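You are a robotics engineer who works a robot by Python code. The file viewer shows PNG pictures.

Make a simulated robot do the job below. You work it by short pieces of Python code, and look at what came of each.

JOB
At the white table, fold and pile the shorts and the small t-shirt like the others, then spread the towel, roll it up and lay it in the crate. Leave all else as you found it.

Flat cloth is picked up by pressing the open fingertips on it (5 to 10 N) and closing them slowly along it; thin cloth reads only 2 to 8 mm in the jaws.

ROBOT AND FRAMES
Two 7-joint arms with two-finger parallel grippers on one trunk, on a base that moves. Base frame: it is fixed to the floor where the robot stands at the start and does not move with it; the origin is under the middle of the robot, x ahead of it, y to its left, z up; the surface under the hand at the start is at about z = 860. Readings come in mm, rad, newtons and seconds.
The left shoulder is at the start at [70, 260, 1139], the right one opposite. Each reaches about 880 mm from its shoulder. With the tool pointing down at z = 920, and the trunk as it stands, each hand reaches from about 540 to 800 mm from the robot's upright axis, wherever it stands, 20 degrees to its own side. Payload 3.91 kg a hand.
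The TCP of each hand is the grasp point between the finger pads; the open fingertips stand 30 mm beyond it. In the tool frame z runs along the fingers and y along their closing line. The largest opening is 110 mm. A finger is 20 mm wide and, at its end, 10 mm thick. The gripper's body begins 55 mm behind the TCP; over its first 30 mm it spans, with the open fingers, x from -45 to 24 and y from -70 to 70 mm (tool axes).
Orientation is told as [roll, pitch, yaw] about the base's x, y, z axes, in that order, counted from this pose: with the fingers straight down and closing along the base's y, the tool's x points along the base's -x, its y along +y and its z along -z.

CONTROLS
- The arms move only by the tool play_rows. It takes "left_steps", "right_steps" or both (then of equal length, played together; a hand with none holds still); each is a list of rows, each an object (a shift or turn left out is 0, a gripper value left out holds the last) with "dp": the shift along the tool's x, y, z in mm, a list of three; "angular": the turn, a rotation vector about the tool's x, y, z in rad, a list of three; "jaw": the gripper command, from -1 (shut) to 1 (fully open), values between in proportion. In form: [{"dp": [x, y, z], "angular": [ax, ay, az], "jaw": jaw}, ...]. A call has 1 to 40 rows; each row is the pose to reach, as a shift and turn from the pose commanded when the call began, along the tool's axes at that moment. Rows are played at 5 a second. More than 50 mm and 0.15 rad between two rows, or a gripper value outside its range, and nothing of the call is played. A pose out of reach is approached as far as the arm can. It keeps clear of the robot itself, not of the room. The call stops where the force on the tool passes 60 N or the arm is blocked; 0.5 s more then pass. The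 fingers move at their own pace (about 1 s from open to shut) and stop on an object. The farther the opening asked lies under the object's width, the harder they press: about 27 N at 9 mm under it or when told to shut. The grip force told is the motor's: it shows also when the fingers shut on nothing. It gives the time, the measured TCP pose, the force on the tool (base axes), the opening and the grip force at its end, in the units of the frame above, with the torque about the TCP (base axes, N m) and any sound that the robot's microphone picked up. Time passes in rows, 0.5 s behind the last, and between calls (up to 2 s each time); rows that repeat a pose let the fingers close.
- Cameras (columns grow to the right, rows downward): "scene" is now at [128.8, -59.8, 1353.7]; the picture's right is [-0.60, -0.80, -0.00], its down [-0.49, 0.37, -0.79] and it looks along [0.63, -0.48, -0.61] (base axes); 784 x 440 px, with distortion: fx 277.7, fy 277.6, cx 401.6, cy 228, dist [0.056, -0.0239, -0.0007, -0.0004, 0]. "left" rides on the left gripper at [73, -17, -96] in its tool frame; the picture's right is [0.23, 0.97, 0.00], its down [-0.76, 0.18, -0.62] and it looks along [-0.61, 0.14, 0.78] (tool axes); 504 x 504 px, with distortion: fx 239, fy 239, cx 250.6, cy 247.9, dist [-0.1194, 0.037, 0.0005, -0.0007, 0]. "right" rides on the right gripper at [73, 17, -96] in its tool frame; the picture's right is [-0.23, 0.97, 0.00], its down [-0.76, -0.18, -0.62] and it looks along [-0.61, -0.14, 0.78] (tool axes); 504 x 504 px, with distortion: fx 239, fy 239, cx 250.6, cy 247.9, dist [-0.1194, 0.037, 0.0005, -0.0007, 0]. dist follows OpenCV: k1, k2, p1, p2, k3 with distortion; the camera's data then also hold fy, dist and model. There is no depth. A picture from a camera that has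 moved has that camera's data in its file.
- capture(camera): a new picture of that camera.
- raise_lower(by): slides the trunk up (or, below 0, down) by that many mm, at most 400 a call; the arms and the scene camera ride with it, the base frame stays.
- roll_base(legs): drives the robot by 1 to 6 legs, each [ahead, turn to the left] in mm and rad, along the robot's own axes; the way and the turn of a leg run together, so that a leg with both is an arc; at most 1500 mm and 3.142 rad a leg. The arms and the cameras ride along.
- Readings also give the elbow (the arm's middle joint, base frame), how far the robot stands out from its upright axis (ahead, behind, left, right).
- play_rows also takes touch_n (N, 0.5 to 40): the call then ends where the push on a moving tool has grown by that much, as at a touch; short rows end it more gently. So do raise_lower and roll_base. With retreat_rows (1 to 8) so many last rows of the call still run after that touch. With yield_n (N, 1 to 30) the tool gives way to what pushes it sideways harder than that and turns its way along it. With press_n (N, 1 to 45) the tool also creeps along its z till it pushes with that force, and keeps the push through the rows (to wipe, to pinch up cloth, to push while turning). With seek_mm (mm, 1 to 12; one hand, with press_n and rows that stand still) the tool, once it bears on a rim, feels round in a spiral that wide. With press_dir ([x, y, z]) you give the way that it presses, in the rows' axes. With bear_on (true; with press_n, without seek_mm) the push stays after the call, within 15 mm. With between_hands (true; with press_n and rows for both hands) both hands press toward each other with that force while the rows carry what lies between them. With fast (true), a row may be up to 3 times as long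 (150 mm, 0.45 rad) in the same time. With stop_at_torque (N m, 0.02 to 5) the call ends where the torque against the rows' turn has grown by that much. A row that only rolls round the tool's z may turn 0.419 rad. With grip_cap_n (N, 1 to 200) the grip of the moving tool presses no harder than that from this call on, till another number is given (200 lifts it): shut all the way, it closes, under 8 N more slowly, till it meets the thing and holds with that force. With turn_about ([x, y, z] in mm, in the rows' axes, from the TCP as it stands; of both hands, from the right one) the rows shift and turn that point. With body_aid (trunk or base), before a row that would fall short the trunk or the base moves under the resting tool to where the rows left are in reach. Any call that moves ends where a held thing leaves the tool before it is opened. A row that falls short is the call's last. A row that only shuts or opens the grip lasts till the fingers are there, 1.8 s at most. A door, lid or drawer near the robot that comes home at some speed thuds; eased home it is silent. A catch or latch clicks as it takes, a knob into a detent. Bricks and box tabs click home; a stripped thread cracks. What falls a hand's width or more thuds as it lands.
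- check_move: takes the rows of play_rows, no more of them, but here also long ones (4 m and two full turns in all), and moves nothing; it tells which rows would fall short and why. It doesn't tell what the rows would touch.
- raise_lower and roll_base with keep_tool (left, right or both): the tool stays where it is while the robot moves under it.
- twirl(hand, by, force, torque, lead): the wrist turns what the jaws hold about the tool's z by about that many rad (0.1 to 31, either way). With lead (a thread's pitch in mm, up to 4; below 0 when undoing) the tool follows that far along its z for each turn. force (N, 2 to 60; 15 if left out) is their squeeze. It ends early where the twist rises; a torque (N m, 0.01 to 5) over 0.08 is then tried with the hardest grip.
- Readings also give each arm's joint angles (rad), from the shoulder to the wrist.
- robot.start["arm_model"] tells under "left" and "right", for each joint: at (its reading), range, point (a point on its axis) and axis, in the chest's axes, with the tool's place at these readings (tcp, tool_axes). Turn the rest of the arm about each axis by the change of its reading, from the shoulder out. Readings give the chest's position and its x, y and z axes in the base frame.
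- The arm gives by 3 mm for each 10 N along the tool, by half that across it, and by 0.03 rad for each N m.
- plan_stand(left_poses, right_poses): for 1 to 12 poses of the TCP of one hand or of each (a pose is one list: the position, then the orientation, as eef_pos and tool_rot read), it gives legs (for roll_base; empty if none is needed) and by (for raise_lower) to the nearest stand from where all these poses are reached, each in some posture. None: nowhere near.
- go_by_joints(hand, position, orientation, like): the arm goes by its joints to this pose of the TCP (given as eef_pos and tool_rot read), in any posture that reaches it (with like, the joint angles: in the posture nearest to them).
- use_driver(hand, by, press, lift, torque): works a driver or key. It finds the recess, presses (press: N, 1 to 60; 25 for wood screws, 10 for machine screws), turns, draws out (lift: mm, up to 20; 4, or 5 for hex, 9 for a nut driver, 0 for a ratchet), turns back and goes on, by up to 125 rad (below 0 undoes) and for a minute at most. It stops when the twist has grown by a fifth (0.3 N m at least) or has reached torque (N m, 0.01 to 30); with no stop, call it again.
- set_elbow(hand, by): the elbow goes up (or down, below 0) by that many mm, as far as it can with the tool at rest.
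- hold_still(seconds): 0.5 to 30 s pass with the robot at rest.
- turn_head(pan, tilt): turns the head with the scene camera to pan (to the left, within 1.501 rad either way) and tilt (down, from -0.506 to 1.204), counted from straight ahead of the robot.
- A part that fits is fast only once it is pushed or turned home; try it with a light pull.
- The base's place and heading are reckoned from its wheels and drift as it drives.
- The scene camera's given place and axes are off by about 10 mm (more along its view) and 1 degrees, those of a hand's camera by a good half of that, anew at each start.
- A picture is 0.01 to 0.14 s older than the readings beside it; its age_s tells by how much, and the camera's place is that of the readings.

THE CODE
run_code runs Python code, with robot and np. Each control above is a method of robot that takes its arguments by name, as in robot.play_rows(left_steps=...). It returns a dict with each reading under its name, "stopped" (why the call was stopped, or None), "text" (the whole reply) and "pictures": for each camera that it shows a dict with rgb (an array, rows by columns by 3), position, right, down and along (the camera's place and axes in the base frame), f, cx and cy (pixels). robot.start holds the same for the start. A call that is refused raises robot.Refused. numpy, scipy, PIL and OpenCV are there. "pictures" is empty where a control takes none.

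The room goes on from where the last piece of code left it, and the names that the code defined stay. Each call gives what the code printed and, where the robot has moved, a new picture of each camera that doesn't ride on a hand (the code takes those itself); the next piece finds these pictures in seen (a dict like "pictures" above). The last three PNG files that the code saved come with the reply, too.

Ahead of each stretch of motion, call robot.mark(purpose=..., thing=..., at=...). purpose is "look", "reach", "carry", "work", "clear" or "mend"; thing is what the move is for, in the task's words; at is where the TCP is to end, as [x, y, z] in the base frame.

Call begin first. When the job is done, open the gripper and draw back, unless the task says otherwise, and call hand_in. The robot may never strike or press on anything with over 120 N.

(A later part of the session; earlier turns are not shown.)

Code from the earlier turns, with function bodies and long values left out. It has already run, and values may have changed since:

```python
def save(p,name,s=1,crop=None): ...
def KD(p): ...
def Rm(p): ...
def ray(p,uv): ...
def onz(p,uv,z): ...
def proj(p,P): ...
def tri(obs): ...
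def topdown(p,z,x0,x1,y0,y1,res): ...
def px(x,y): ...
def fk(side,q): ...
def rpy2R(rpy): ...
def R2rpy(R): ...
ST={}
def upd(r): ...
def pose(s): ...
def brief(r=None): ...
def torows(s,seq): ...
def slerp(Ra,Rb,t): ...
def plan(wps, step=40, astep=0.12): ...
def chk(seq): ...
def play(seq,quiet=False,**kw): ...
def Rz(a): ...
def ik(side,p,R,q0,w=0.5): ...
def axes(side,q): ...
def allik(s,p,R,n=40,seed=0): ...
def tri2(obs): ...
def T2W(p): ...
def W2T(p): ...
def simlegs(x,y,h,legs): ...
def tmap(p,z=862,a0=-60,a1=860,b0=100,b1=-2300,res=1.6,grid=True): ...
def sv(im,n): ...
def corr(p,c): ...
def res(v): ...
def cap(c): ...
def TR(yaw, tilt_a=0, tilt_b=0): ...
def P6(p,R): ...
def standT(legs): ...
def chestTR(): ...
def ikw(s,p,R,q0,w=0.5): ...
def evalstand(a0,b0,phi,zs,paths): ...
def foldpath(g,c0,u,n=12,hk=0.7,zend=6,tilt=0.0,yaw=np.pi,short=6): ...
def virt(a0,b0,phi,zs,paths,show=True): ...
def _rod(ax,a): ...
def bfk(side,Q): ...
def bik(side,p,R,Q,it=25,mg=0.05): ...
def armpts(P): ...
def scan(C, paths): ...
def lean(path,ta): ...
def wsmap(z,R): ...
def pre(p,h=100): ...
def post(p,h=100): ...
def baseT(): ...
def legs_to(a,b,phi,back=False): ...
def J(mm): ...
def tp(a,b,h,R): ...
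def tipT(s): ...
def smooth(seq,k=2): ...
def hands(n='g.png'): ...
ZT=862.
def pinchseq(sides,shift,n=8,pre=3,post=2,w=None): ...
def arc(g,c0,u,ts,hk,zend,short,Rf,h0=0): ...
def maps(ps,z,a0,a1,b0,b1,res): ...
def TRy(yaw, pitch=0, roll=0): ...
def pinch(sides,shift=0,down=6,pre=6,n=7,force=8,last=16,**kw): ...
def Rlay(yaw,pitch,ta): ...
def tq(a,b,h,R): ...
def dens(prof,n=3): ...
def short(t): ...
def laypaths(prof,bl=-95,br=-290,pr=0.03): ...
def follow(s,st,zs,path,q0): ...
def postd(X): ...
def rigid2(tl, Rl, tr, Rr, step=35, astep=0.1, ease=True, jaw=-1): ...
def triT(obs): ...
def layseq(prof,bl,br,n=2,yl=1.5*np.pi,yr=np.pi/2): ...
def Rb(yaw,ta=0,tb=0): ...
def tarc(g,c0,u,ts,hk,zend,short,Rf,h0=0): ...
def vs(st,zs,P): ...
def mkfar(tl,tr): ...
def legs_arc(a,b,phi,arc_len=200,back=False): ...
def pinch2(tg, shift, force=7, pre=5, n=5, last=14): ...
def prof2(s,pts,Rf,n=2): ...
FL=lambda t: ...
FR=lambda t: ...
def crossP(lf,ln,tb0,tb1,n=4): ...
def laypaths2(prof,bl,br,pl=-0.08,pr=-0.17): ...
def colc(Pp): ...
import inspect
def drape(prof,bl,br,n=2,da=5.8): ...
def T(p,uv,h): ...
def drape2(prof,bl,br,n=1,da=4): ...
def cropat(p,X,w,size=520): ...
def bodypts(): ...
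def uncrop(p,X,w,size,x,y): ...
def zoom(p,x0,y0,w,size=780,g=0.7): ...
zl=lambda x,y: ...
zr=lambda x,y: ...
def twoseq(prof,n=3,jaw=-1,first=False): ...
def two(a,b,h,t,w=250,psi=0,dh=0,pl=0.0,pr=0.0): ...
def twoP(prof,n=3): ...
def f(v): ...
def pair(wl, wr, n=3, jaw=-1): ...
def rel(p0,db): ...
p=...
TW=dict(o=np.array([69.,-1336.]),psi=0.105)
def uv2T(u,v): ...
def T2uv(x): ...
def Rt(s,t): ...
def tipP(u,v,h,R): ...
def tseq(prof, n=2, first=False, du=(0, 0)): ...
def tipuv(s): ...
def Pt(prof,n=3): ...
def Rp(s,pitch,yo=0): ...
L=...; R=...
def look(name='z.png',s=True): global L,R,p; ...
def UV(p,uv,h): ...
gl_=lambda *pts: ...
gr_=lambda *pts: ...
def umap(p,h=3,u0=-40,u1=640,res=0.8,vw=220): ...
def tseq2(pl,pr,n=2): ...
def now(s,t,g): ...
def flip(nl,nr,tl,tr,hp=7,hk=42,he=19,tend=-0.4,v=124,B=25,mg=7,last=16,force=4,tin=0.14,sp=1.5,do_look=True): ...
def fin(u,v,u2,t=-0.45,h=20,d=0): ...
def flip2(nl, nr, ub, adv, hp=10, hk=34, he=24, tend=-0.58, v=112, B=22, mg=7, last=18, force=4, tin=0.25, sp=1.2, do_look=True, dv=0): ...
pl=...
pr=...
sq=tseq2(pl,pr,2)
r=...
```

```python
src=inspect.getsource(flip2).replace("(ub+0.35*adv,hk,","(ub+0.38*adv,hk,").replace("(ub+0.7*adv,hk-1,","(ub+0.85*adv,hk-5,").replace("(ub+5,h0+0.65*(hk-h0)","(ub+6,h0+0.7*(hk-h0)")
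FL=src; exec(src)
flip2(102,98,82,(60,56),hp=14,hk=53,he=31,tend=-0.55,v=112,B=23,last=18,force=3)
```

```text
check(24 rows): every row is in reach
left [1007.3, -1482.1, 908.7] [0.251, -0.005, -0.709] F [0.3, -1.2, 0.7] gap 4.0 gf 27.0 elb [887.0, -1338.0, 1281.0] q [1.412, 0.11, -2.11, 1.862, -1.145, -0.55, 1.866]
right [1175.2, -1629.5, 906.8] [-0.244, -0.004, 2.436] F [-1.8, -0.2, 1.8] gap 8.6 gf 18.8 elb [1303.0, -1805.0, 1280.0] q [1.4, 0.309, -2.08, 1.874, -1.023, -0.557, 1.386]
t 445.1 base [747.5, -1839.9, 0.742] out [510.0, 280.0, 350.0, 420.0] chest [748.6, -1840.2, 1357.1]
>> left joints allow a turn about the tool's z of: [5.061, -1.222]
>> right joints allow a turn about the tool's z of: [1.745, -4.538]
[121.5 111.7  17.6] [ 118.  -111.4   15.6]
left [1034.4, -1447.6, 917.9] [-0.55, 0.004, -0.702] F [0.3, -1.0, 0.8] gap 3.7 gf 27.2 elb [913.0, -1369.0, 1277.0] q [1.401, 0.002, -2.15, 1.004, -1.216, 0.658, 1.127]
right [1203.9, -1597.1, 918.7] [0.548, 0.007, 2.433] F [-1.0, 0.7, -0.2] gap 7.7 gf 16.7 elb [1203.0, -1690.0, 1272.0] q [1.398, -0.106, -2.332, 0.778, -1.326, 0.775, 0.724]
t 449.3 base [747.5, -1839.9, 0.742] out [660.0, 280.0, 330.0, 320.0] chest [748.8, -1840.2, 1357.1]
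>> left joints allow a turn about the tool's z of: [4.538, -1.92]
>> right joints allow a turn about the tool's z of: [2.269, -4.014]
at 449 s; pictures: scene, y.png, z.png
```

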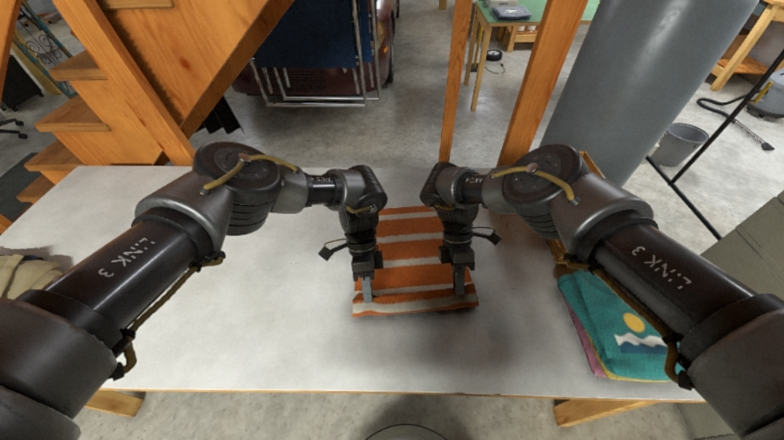

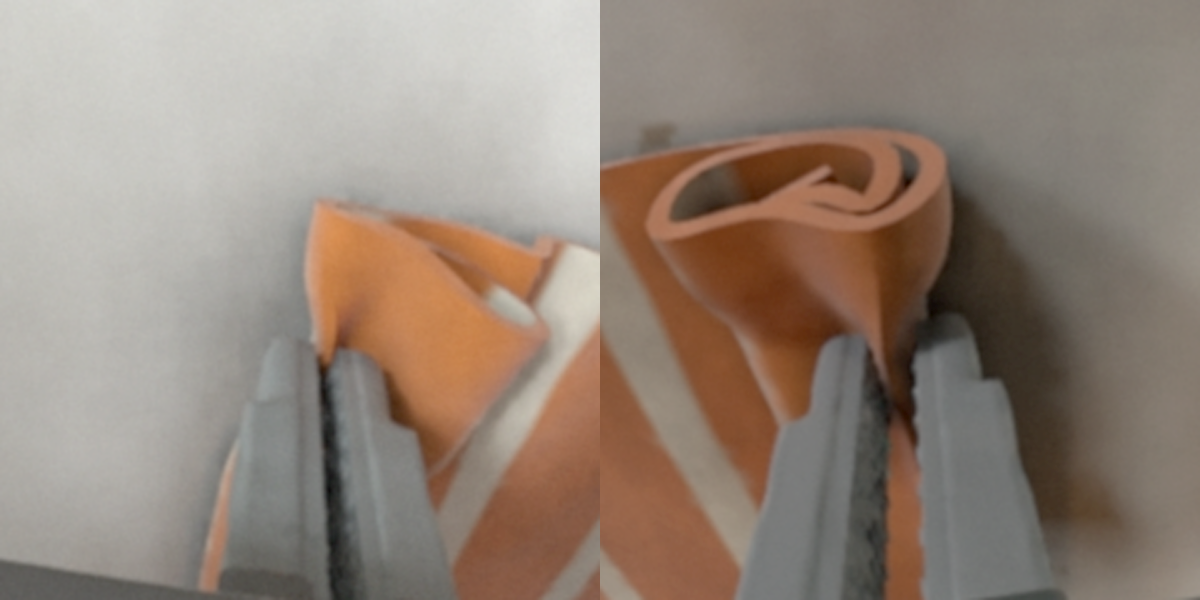

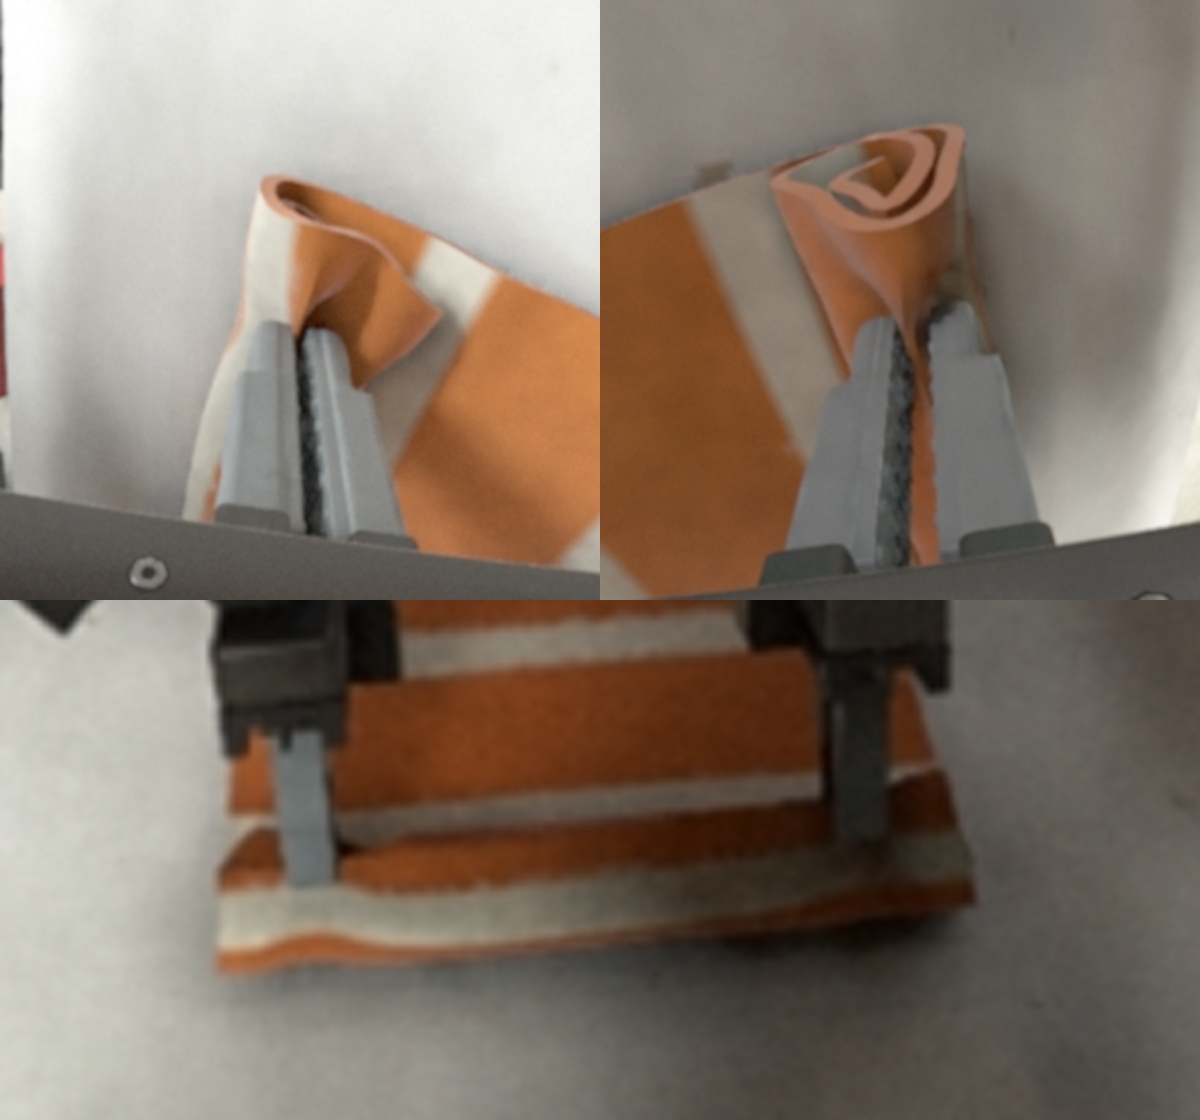

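```python
pl=[(142,31,-0.55,0,113.2),(143,44,-0.56,0,113.2),(160,46,-0.52,0,113.2),(176,38,-0.47,0,113.2),(184,29,-0.44,0,113.2)]
pr=[(138,31,-0.55,0,113.2),(142,40,-0.56,0,113.2),(158,42,-0.52,0,113.2),(174,36,-0.47,0,113.2),(182,29,-0.44,0,113.2)]
sq=tseq2(pl,pr,2); r=chk(sq)
if 'every row' in r['text']:
    robot.mark(purpose='work',thing='towel, roll it up',at=list(sq['left'][-1][0]))
    r=play(sq); TW['u']=160; look()
```

```text
check(8 rows): every row is in reach
left [1060.3, -1418.7, 918.2] [-0.445, 0.003, -0.705] F [0.5, -1.2, 0.9] gap 3.7 gf 26.8 elb [922.0, -1378.0, 1282.0] q [1.419, -0.033, -2.194, 0.901, -1.189, 0.642, 1.086]
right [1231.3, -1566.9, 917.8] [0.442, 0.0, 2.436] F [-1.3, 0.9, -0.3] gap 7.7 gf 16.5 elb [1189.0, -1681.0, 1273.0] q [1.407, -0.155, -2.443, 0.661, -1.216, 0.841, 0.73]
t 451.5 base [747.5, -1839.9, 0.742] out [680.0, 280.0, 330.0, 320.0] chest [749.0, -1840.0, 1357.0]
>> left joints allow a turn about the tool's z of: [4.363, -2.094]
>> right joints allow a turn about the tool's z of: [2.618, -3.84]
at 451 s; pictures: scene, z.png
```

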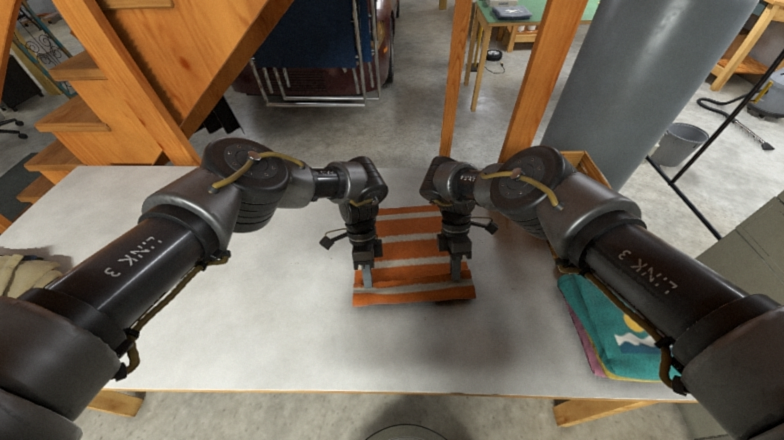

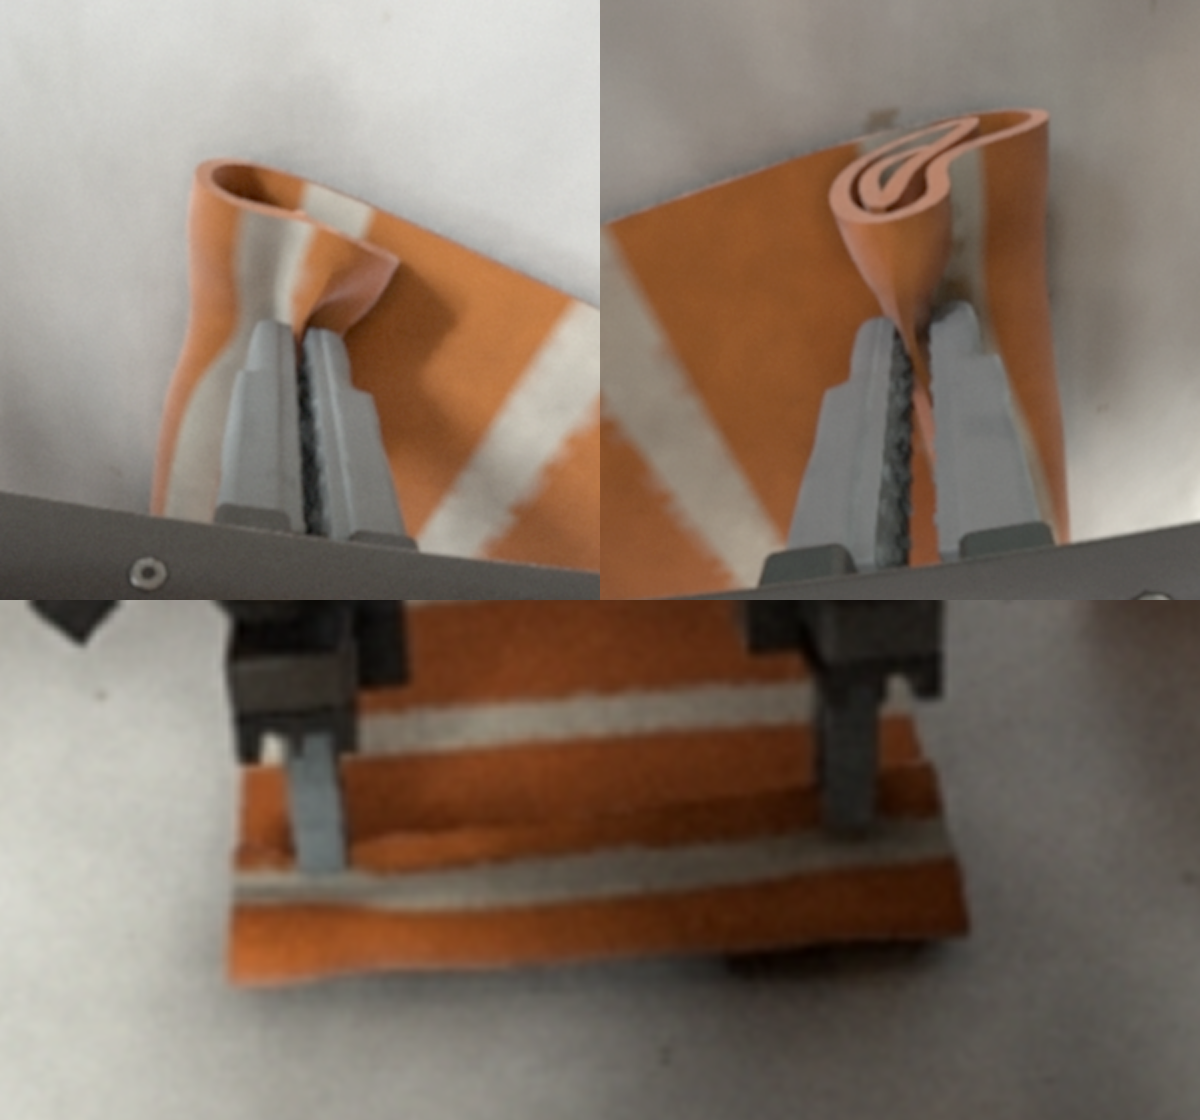

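```python
pl=[(184,29,-0.44,0,113.2),(177,36,-0.48,0,113.2),(162,37,-0.54,0,113.2),(150,33,-0.58,0,113.2)]
pr=[(182,29,-0.44,0,113.2),(174,35,-0.48,0,113.2),(158,36,-0.53,0,113.2),(144,32,-0.57,0,113.2)]
sq=tseq2(pl,pr,2); r=chk(sq)
if 'every row' in r['text']:
    robot.mark(purpose='work',thing='towel, tighten the roll',at=list(sq['left'][-1][0]))
    r=play(sq); TW['u']=135; look()
```

```text
check(6 rows): every row is in reach
left [1040.2, -1441.1, 919.7] [-0.576, -0.005, -0.707] F [0.8, -0.5, 0.8] gap 3.7 gf 27.5 elb [922.0, -1381.0, 1274.0] q [1.4, -0.04, -2.203, 0.902, -1.237, 0.75, 1.052]
right [1209.4, -1592.6, 918.8] [0.564, -0.004, 2.44] F [-1.0, 1.3, -0.6] gap 7.7 gf 15.8 elb [1194.0, -1683.0, 1276.0] q [1.419, -0.145, -2.482, 0.763, -1.22, 0.923, 0.761]
t 453.1 base [747.5, -1839.9, 0.742] out [670.0, 280.0, 330.0, 320.0] chest [749.1, -1839.8, 1356.4]
>> left joints allow a turn about the tool's z of: [4.363, -2.094]
>> right joints allow a turn about the tool's z of: [2.443, -3.84]
at 453 s; pictures: scene, z.png
```

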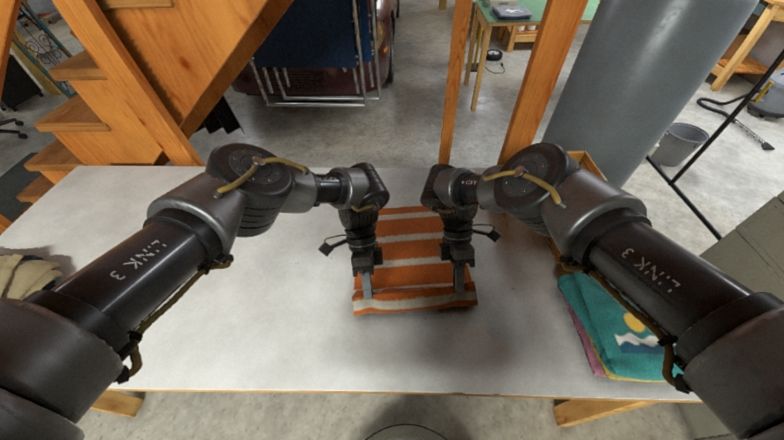

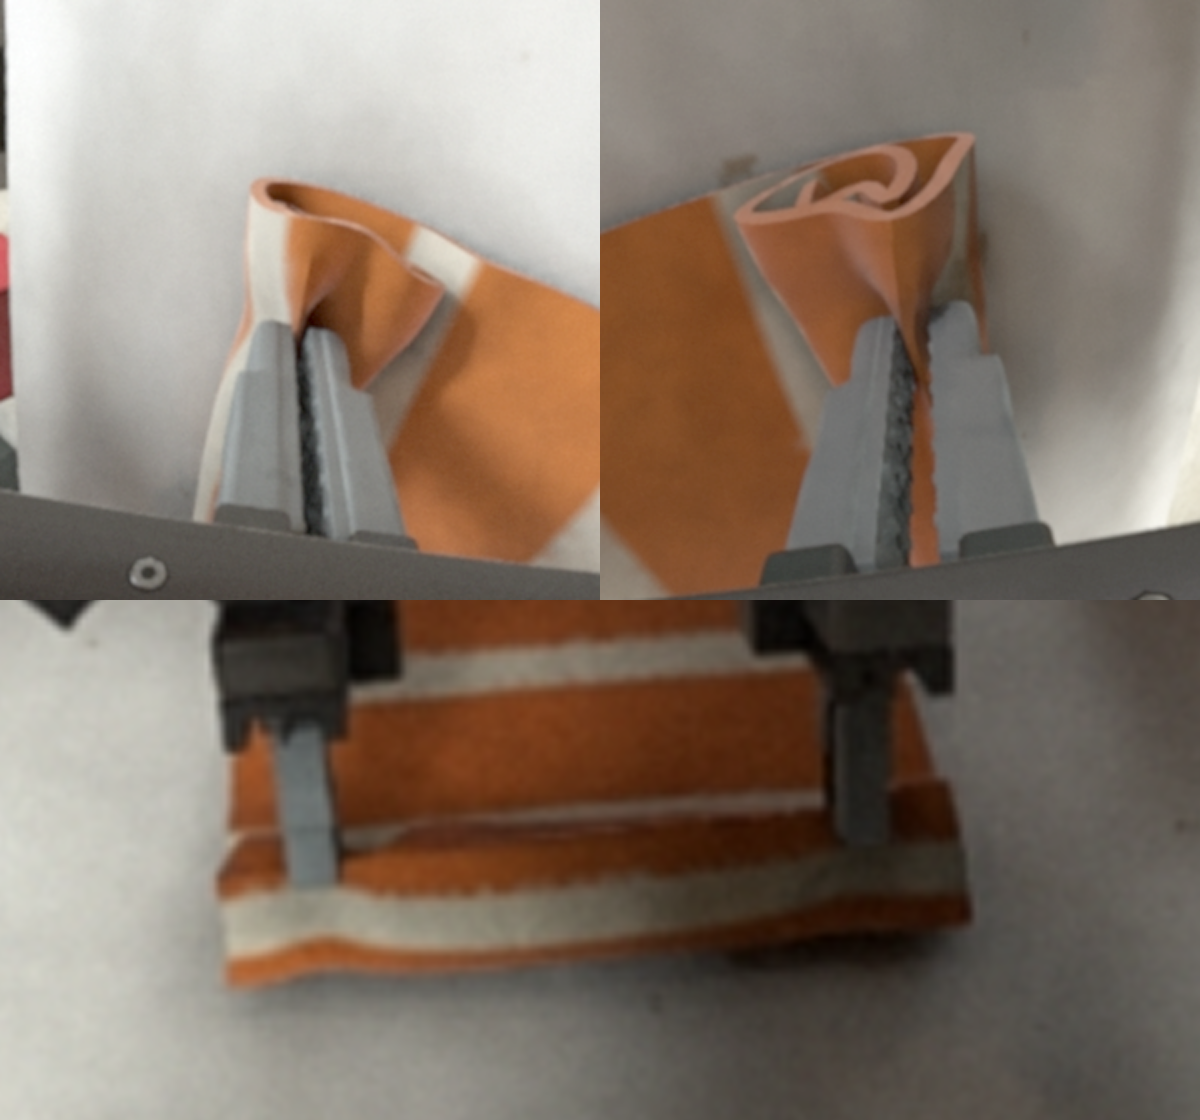

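```python
def relz(u,h,t,v=113.2,u2=None):
    return [(u,h,t,0,v),(u+4,h,t*0.9,16,v),(u+7,h+3,t*0.7,26,v),(u+3,h+18,t*0.35,40,v),(u-8 if u2 is None else u2,72,0.02,70,v-3)]
sq=tseq2(relz(150,33,-0.58),relz(144,32,-0.57),2); r=chk(sq)
if 'every row' in r['text']:
    robot.mark(purpose='work',thing='towel, roll it up',at=list(sq['left'][-1][0]))
    r=play(sq); TW['u']=135; look()
    sv((255*(umap(p,15,50,520,0.6,200)/255.)**0.8).astype('uint8'),'m.png')
```

```text
check(8 rows): every row is in reach
left [1026.0, -1463.3, 964.0] [0.017, 0.0, -0.703] F [-0.4, -0.2, 0.1] gap 70.2 gf 0.0 elb [873.0, -1316.0, 1328.0] q [1.525, 0.182, -1.991, 1.772, -1.161, -0.145, 1.695]
right [1189.2, -1610.6, 963.7] [-0.016, 0.0, 2.438] F [-0.1, -0.3, -0.3] gap 70.4 gf 0.1 elb [1301.0, -1786.0, 1340.0] q [1.564, 0.271, -2.056, 1.763, -1.087, -0.112, 1.349]
t 456.0 base [747.5, -1839.9, 0.742] out [540.0, 280.0, 370.0, 400.0] chest [749.4, -1839.4, 1357.3]
>> left joints allow a turn about the tool's z of: [4.887, -1.396]
>> right joints allow a turn about the tool's z of: [1.745, -4.538]
at 456 s; pictures: scene, z.png, m.png
```

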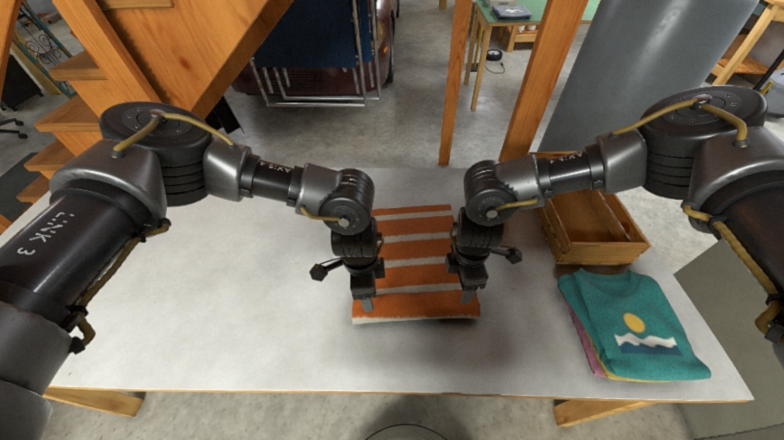

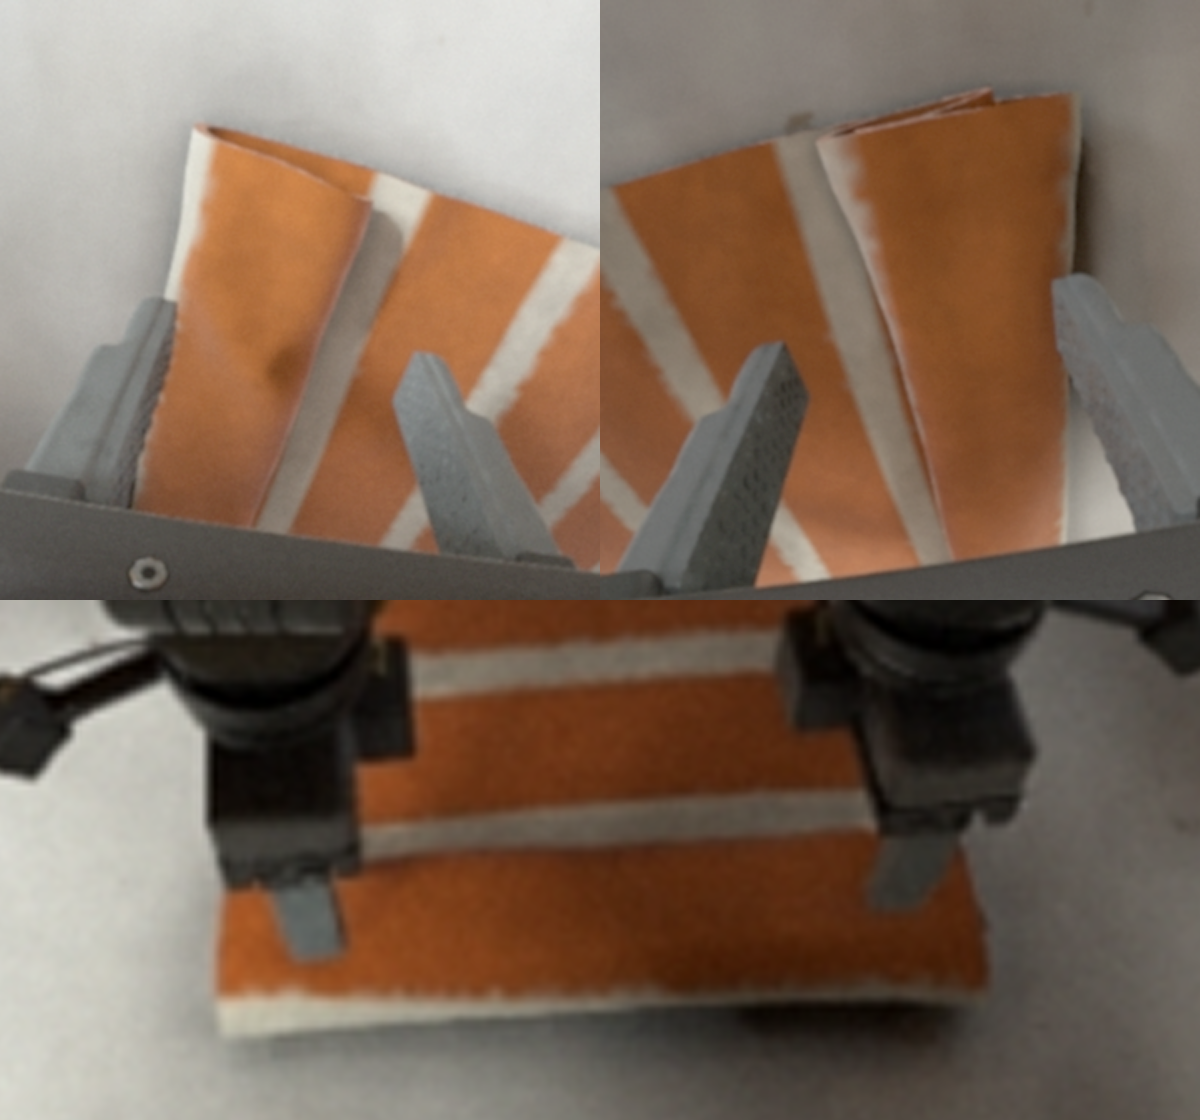

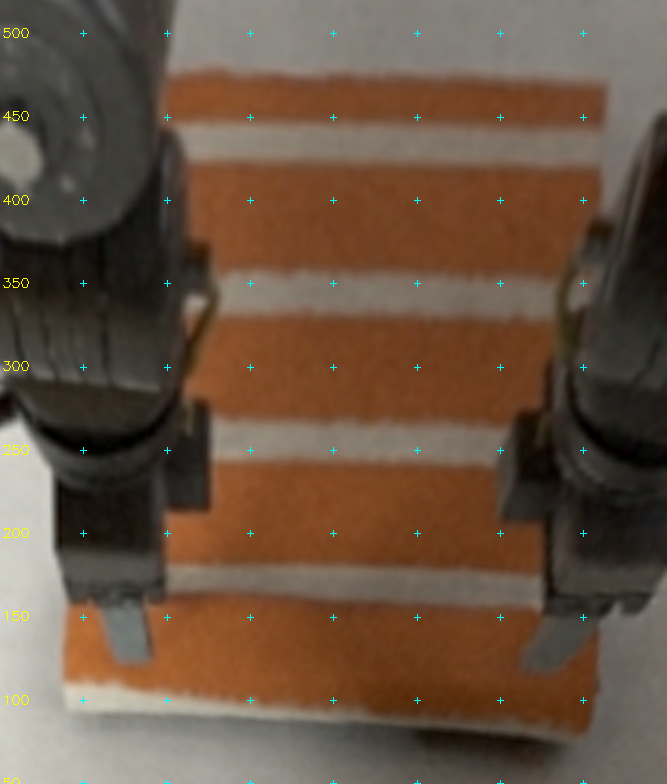

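```python
robot.mark(purpose='mend',thing='towel, slack roll: take the far hem',at=list(T2W([*uv2T(455,130),ZT+60])))
r=upd(robot.roll_base(legs=[[175.,0.]])); print(r['stopped'],baseT(),tipuv('left'),tipuv('right'))
sq=tseq2([now('left',0.02,70),(400,70,0.02,50,120),(450,50,0.0,36,130)],[now('right',0.02,70),(400,70,0.02,50,128),(450,50,0.0,36,140)],3); r=chk(sq)
if 'every row' in r['text']:
    r=play(sq); TW['u']=420; look()
    sv((255*(umap(p,3,50,560,0.6,200)/255.)**0.8).astype('uint8'),'m.png')
```

```text
None [  -90.95 -1297.2      0.02] [313.9  89.2  72.9] [ 307.5 -130.6   72.4]
check(6 rows): every row is in reach
left [1212.9, -1213.2, 941.5] [0.003, 0.002, -0.703] F [-0.3, -0.3, 0.1] gap 36.1 gf 0.0 elb [1004.0, -1201.0, 1318.0] q [1.506, 0.169, -2.084, 1.192, -1.058, 0.122, 1.196]
right [1418.1, -1388.8, 941.6] [0.0, -0.004, 2.438] F [-0.2, -0.5, -0.3] gap 35.9 gf 0.0 elb [1375.0, -1601.0, 1311.0] q [1.492, 0.04, -2.138, 0.944, -1.047, 0.257, 0.873]
t 460.5 base [876.6, -1718.9, 0.742] out [680.0, 280.0, 380.0, 330.0] chest [877.9, -1721.3, 1356.8]
>> left joints allow a turn about the tool's z of: [4.363, -2.094]
>> right joints allow a turn about the tool's z of: [2.618, -4.189]
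at 461 s; pictures: scene, z.png, m.png
```

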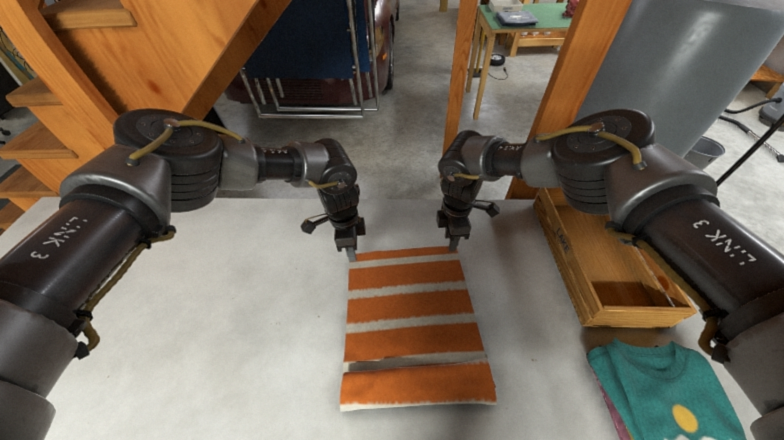

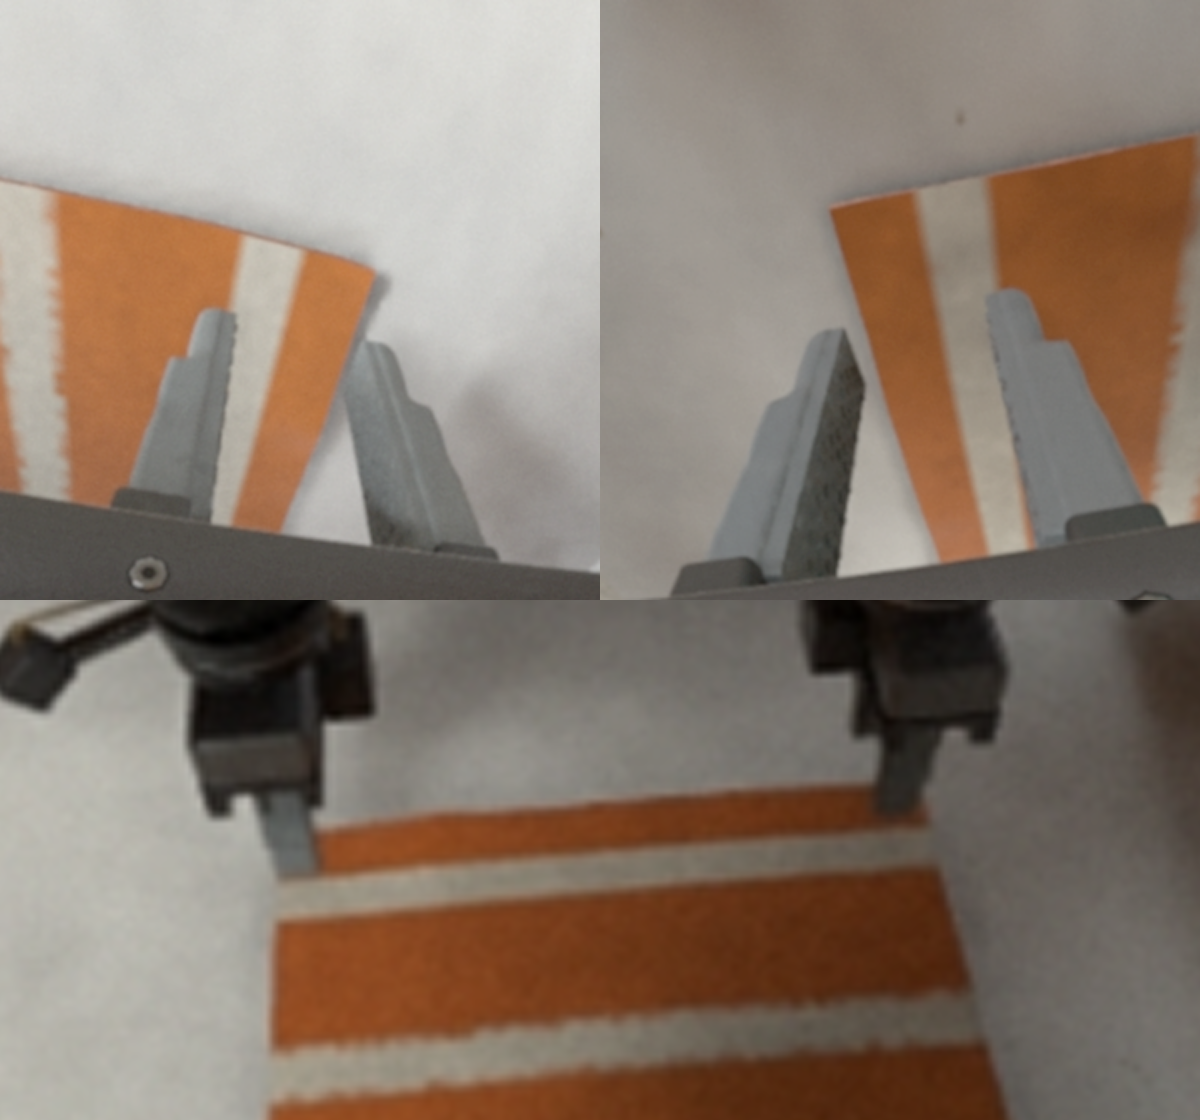

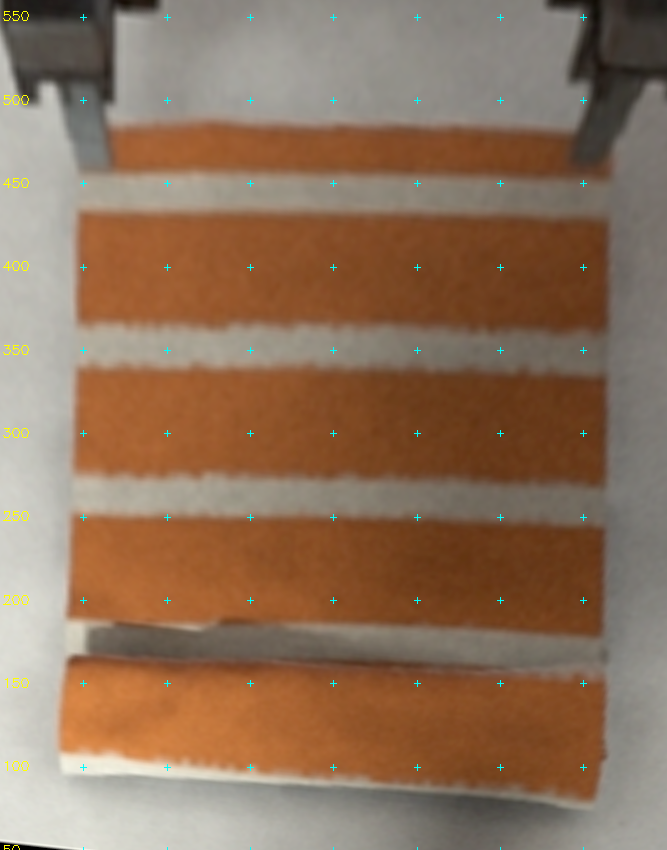

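```python
print('L hem',UV(L,gl_((376,271),(345,360),(315,440),(283,528)),3),'stripe',UV(L,gl_((305,251),(241,235)),3))
print('R hem',UV(R,gr_((831,208),(860,320),(900,440),(940,560)),3),'stripe',UV(R,gr_((916,192),(989,178)),3))
print(tipuv('left'),tipuv('right'))
# where the fingertips' inner faces really are, as the hand cameras see them
for s,c in (('left',L),('right',R)):
    p0,R0_=pose(s); g=ST[s+'_finger_gap']
    print(s,(proj(c,np.array([p0+R0_@[10,sg*g/2,30] for sg in (-1,1)]))-[110 if s=='left' else 90,40])*2)
```

```text
L hem [[488.0, 145.0], [489.0, 103.0], [489.0, 55.0], [489.0, -15.0]] stripe [[459.0, 146.0], [435.0, 146.0]]
R hem [[473.0, -171.0], [477.0, -128.0], [478.0, -64.0], [480.0, 35.0]] stripe [[444.0, -169.0], [420.0, -168.0]]
[452.2 129.9  49.5] [ 451.5 -140.1   49.6]
left [[226.45 303.75]
 [342.07 328.15]]
right [[242.86 322.47]
 [368.26 294.62]]
at 461 s; pictures: none, as the robot has not moved
```

```python
sq=tseq2([now('left',0,36),(458,25,0,34,120),(458,8,0,34,120)],[now('right',0,36),(451,25,0,34,142),(451,8,0,34,142)],2); r=chk(sq)
robot.mark(purpose='mend',thing='towel, far hem',at=list(sq['left'][-1][0]))
r=play(sq,quiet=True); La,Ra=cap('left'),cap('right')
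r=pinch2({'left':(*uv2T(458,120),4),'right':(*uv2T(451,-142),4)},0,force=6,pre=2,n=4,last=12)
print(tipuv('left'),tipuv('right'))
L,R=cap('left'),cap('right')
sv(np.vstack([np.hstack([zoom(La,170,125,190,600),zoom(Ra,150,125,190,600)]),np.hstack([zoom(L,170,125,190,600),zoom(R,150,125,190,600)])]),'z.png')
```

```text
check(4 rows): every row is in reach
left [1223.7, -1215.5, 894.8] [-0.002, 0.0, -0.705] F [0.0, 0.7, 6.8] gap 4.6 gf 4.3 elb [1020.0, -1224.0, 1279.0] q [1.407, 0.093, -2.117, 1.0, -1.007, 0.15, 1.115]
right [1418.4, -1389.9, 894.1] [-0.002, 0.0, 2.435] F [-0.4, -1.8, 5.6] gap 5.1 gf 6.0 elb [1356.0, -1592.0, 1271.0] q [1.389, -0.014, -2.18, 0.784, -0.995, 0.272, 0.819]
t 468.9 base [876.6, -1718.9, 0.742] out [680.0, 280.0, 350.0, 330.0] chest [877.0, -1722.3, 1356.9]
>> left joints allow a turn about the tool's z of: [4.363, -2.269]
>> right joints allow a turn about the tool's z of: [5.411, -4.014]
[457.3 120.1   2.8] [ 450.9 -141.2    2.1]
at 469 s; pictures: scene, z.png
```

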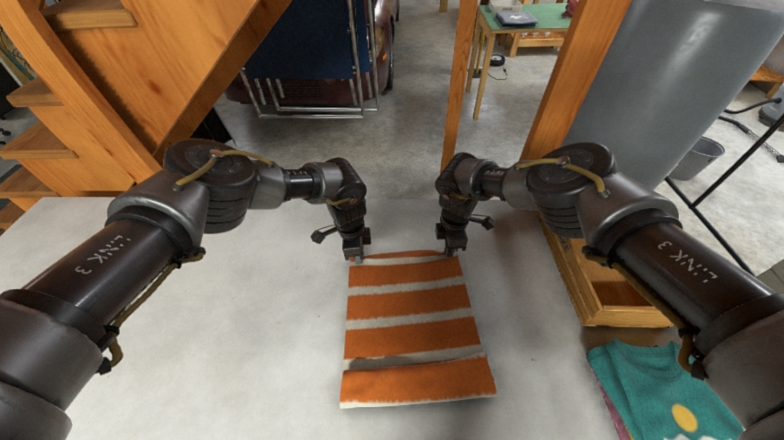

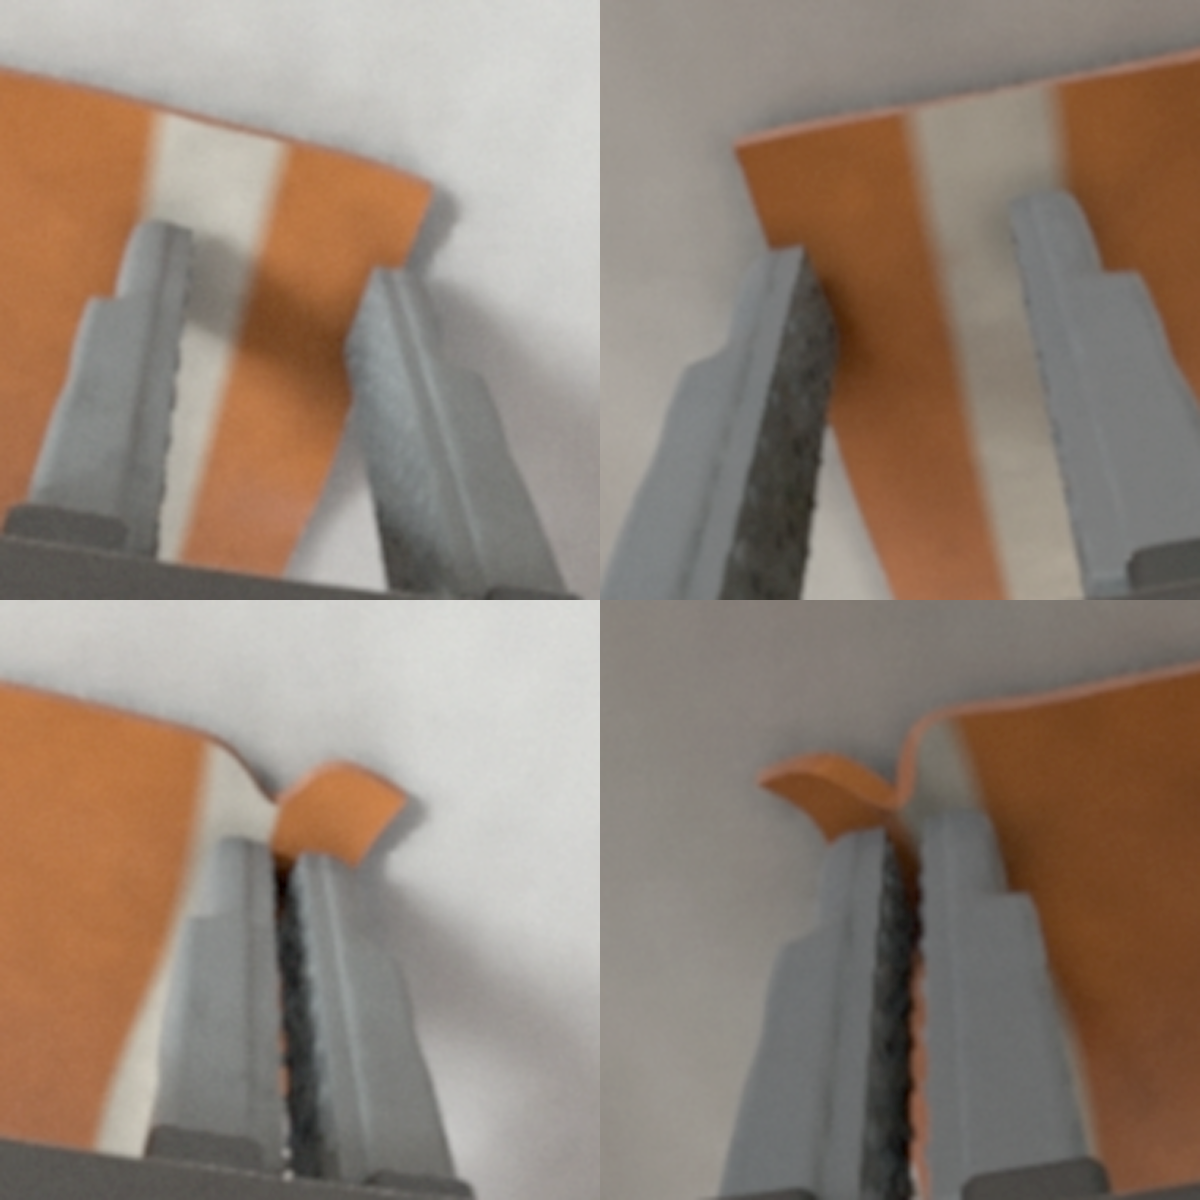

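```python
l0,r0=tipT('left'),tipT('right'); m=(l0+r0)/2; d=l0-r0; w0=np.hypot(*d[:2]); ps=np.arctan2(-d[0],d[1]); print(m,w0,ps)
pr=[(m[0],m[1],3,0,w0,ps,0),(m[0]-15,m[1]-2,60,0.03,w0+1,ps,0),(m[0]-45,m[1]-6,170,0.15,w0+1.5,ps*0.8,0),(m[0]-50,-1290,300,0.35,w0+1.5,0.07,0),(510,-1295,430,0.58,w0+1.5,0.04,0),(560,-1297,540,0.78,w0+1.5,0.02,0),(620,-1297,615,0.88,w0+1.5,0.02,0)]
sq=twoseq(pr,4); r=chk(sq); WG=w0+1.5
if 'every row' in r['text']:
    robot.mark(purpose='mend',thing='towel, shake the slack roll out',at=list(sq['left'][-1][0]))
    r=play(sq)
    L,R=hands('g.png'); p=cap('scene'); save(p,'s.png',2)
```

```text
[  519.72 -1279.01     2.45] 261.3846163290114 0.11372450086005734
check(24 rows): every row is in reach
left [1302.0, -1166.6, 1493.3] [0.878, -0.003, -0.829] F [0.0, -1.3, -0.3] gap 2.4 gf 26.8 elb [918.0, -1279.0, 1632.0] q [2.421, 0.171, -2.014, 1.323, -1.122, 0.08, 1.176]
right [1480.3, -1359.1, 1492.5] [-0.878, 0.007, 2.32] F [-1.2, -0.9, 0.1] gap 2.4 gf 26.8 elb [1342.0, -1729.0, 1621.0] q [2.382, 0.236, -1.93, 1.335, -1.192, 0.019, 1.11]
t 474.6 base [876.6, -1718.9, 0.742] out [720.0, 280.0, 380.0, 400.0] chest [878.0, -1721.1, 1357.2]
>> left joints allow a turn about the tool's z of: [4.363, -1.92]
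>> right joints allow a turn about the tool's z of: [1.92, -4.363]
at 476 s; pictures: scene, g.png, s.png
```

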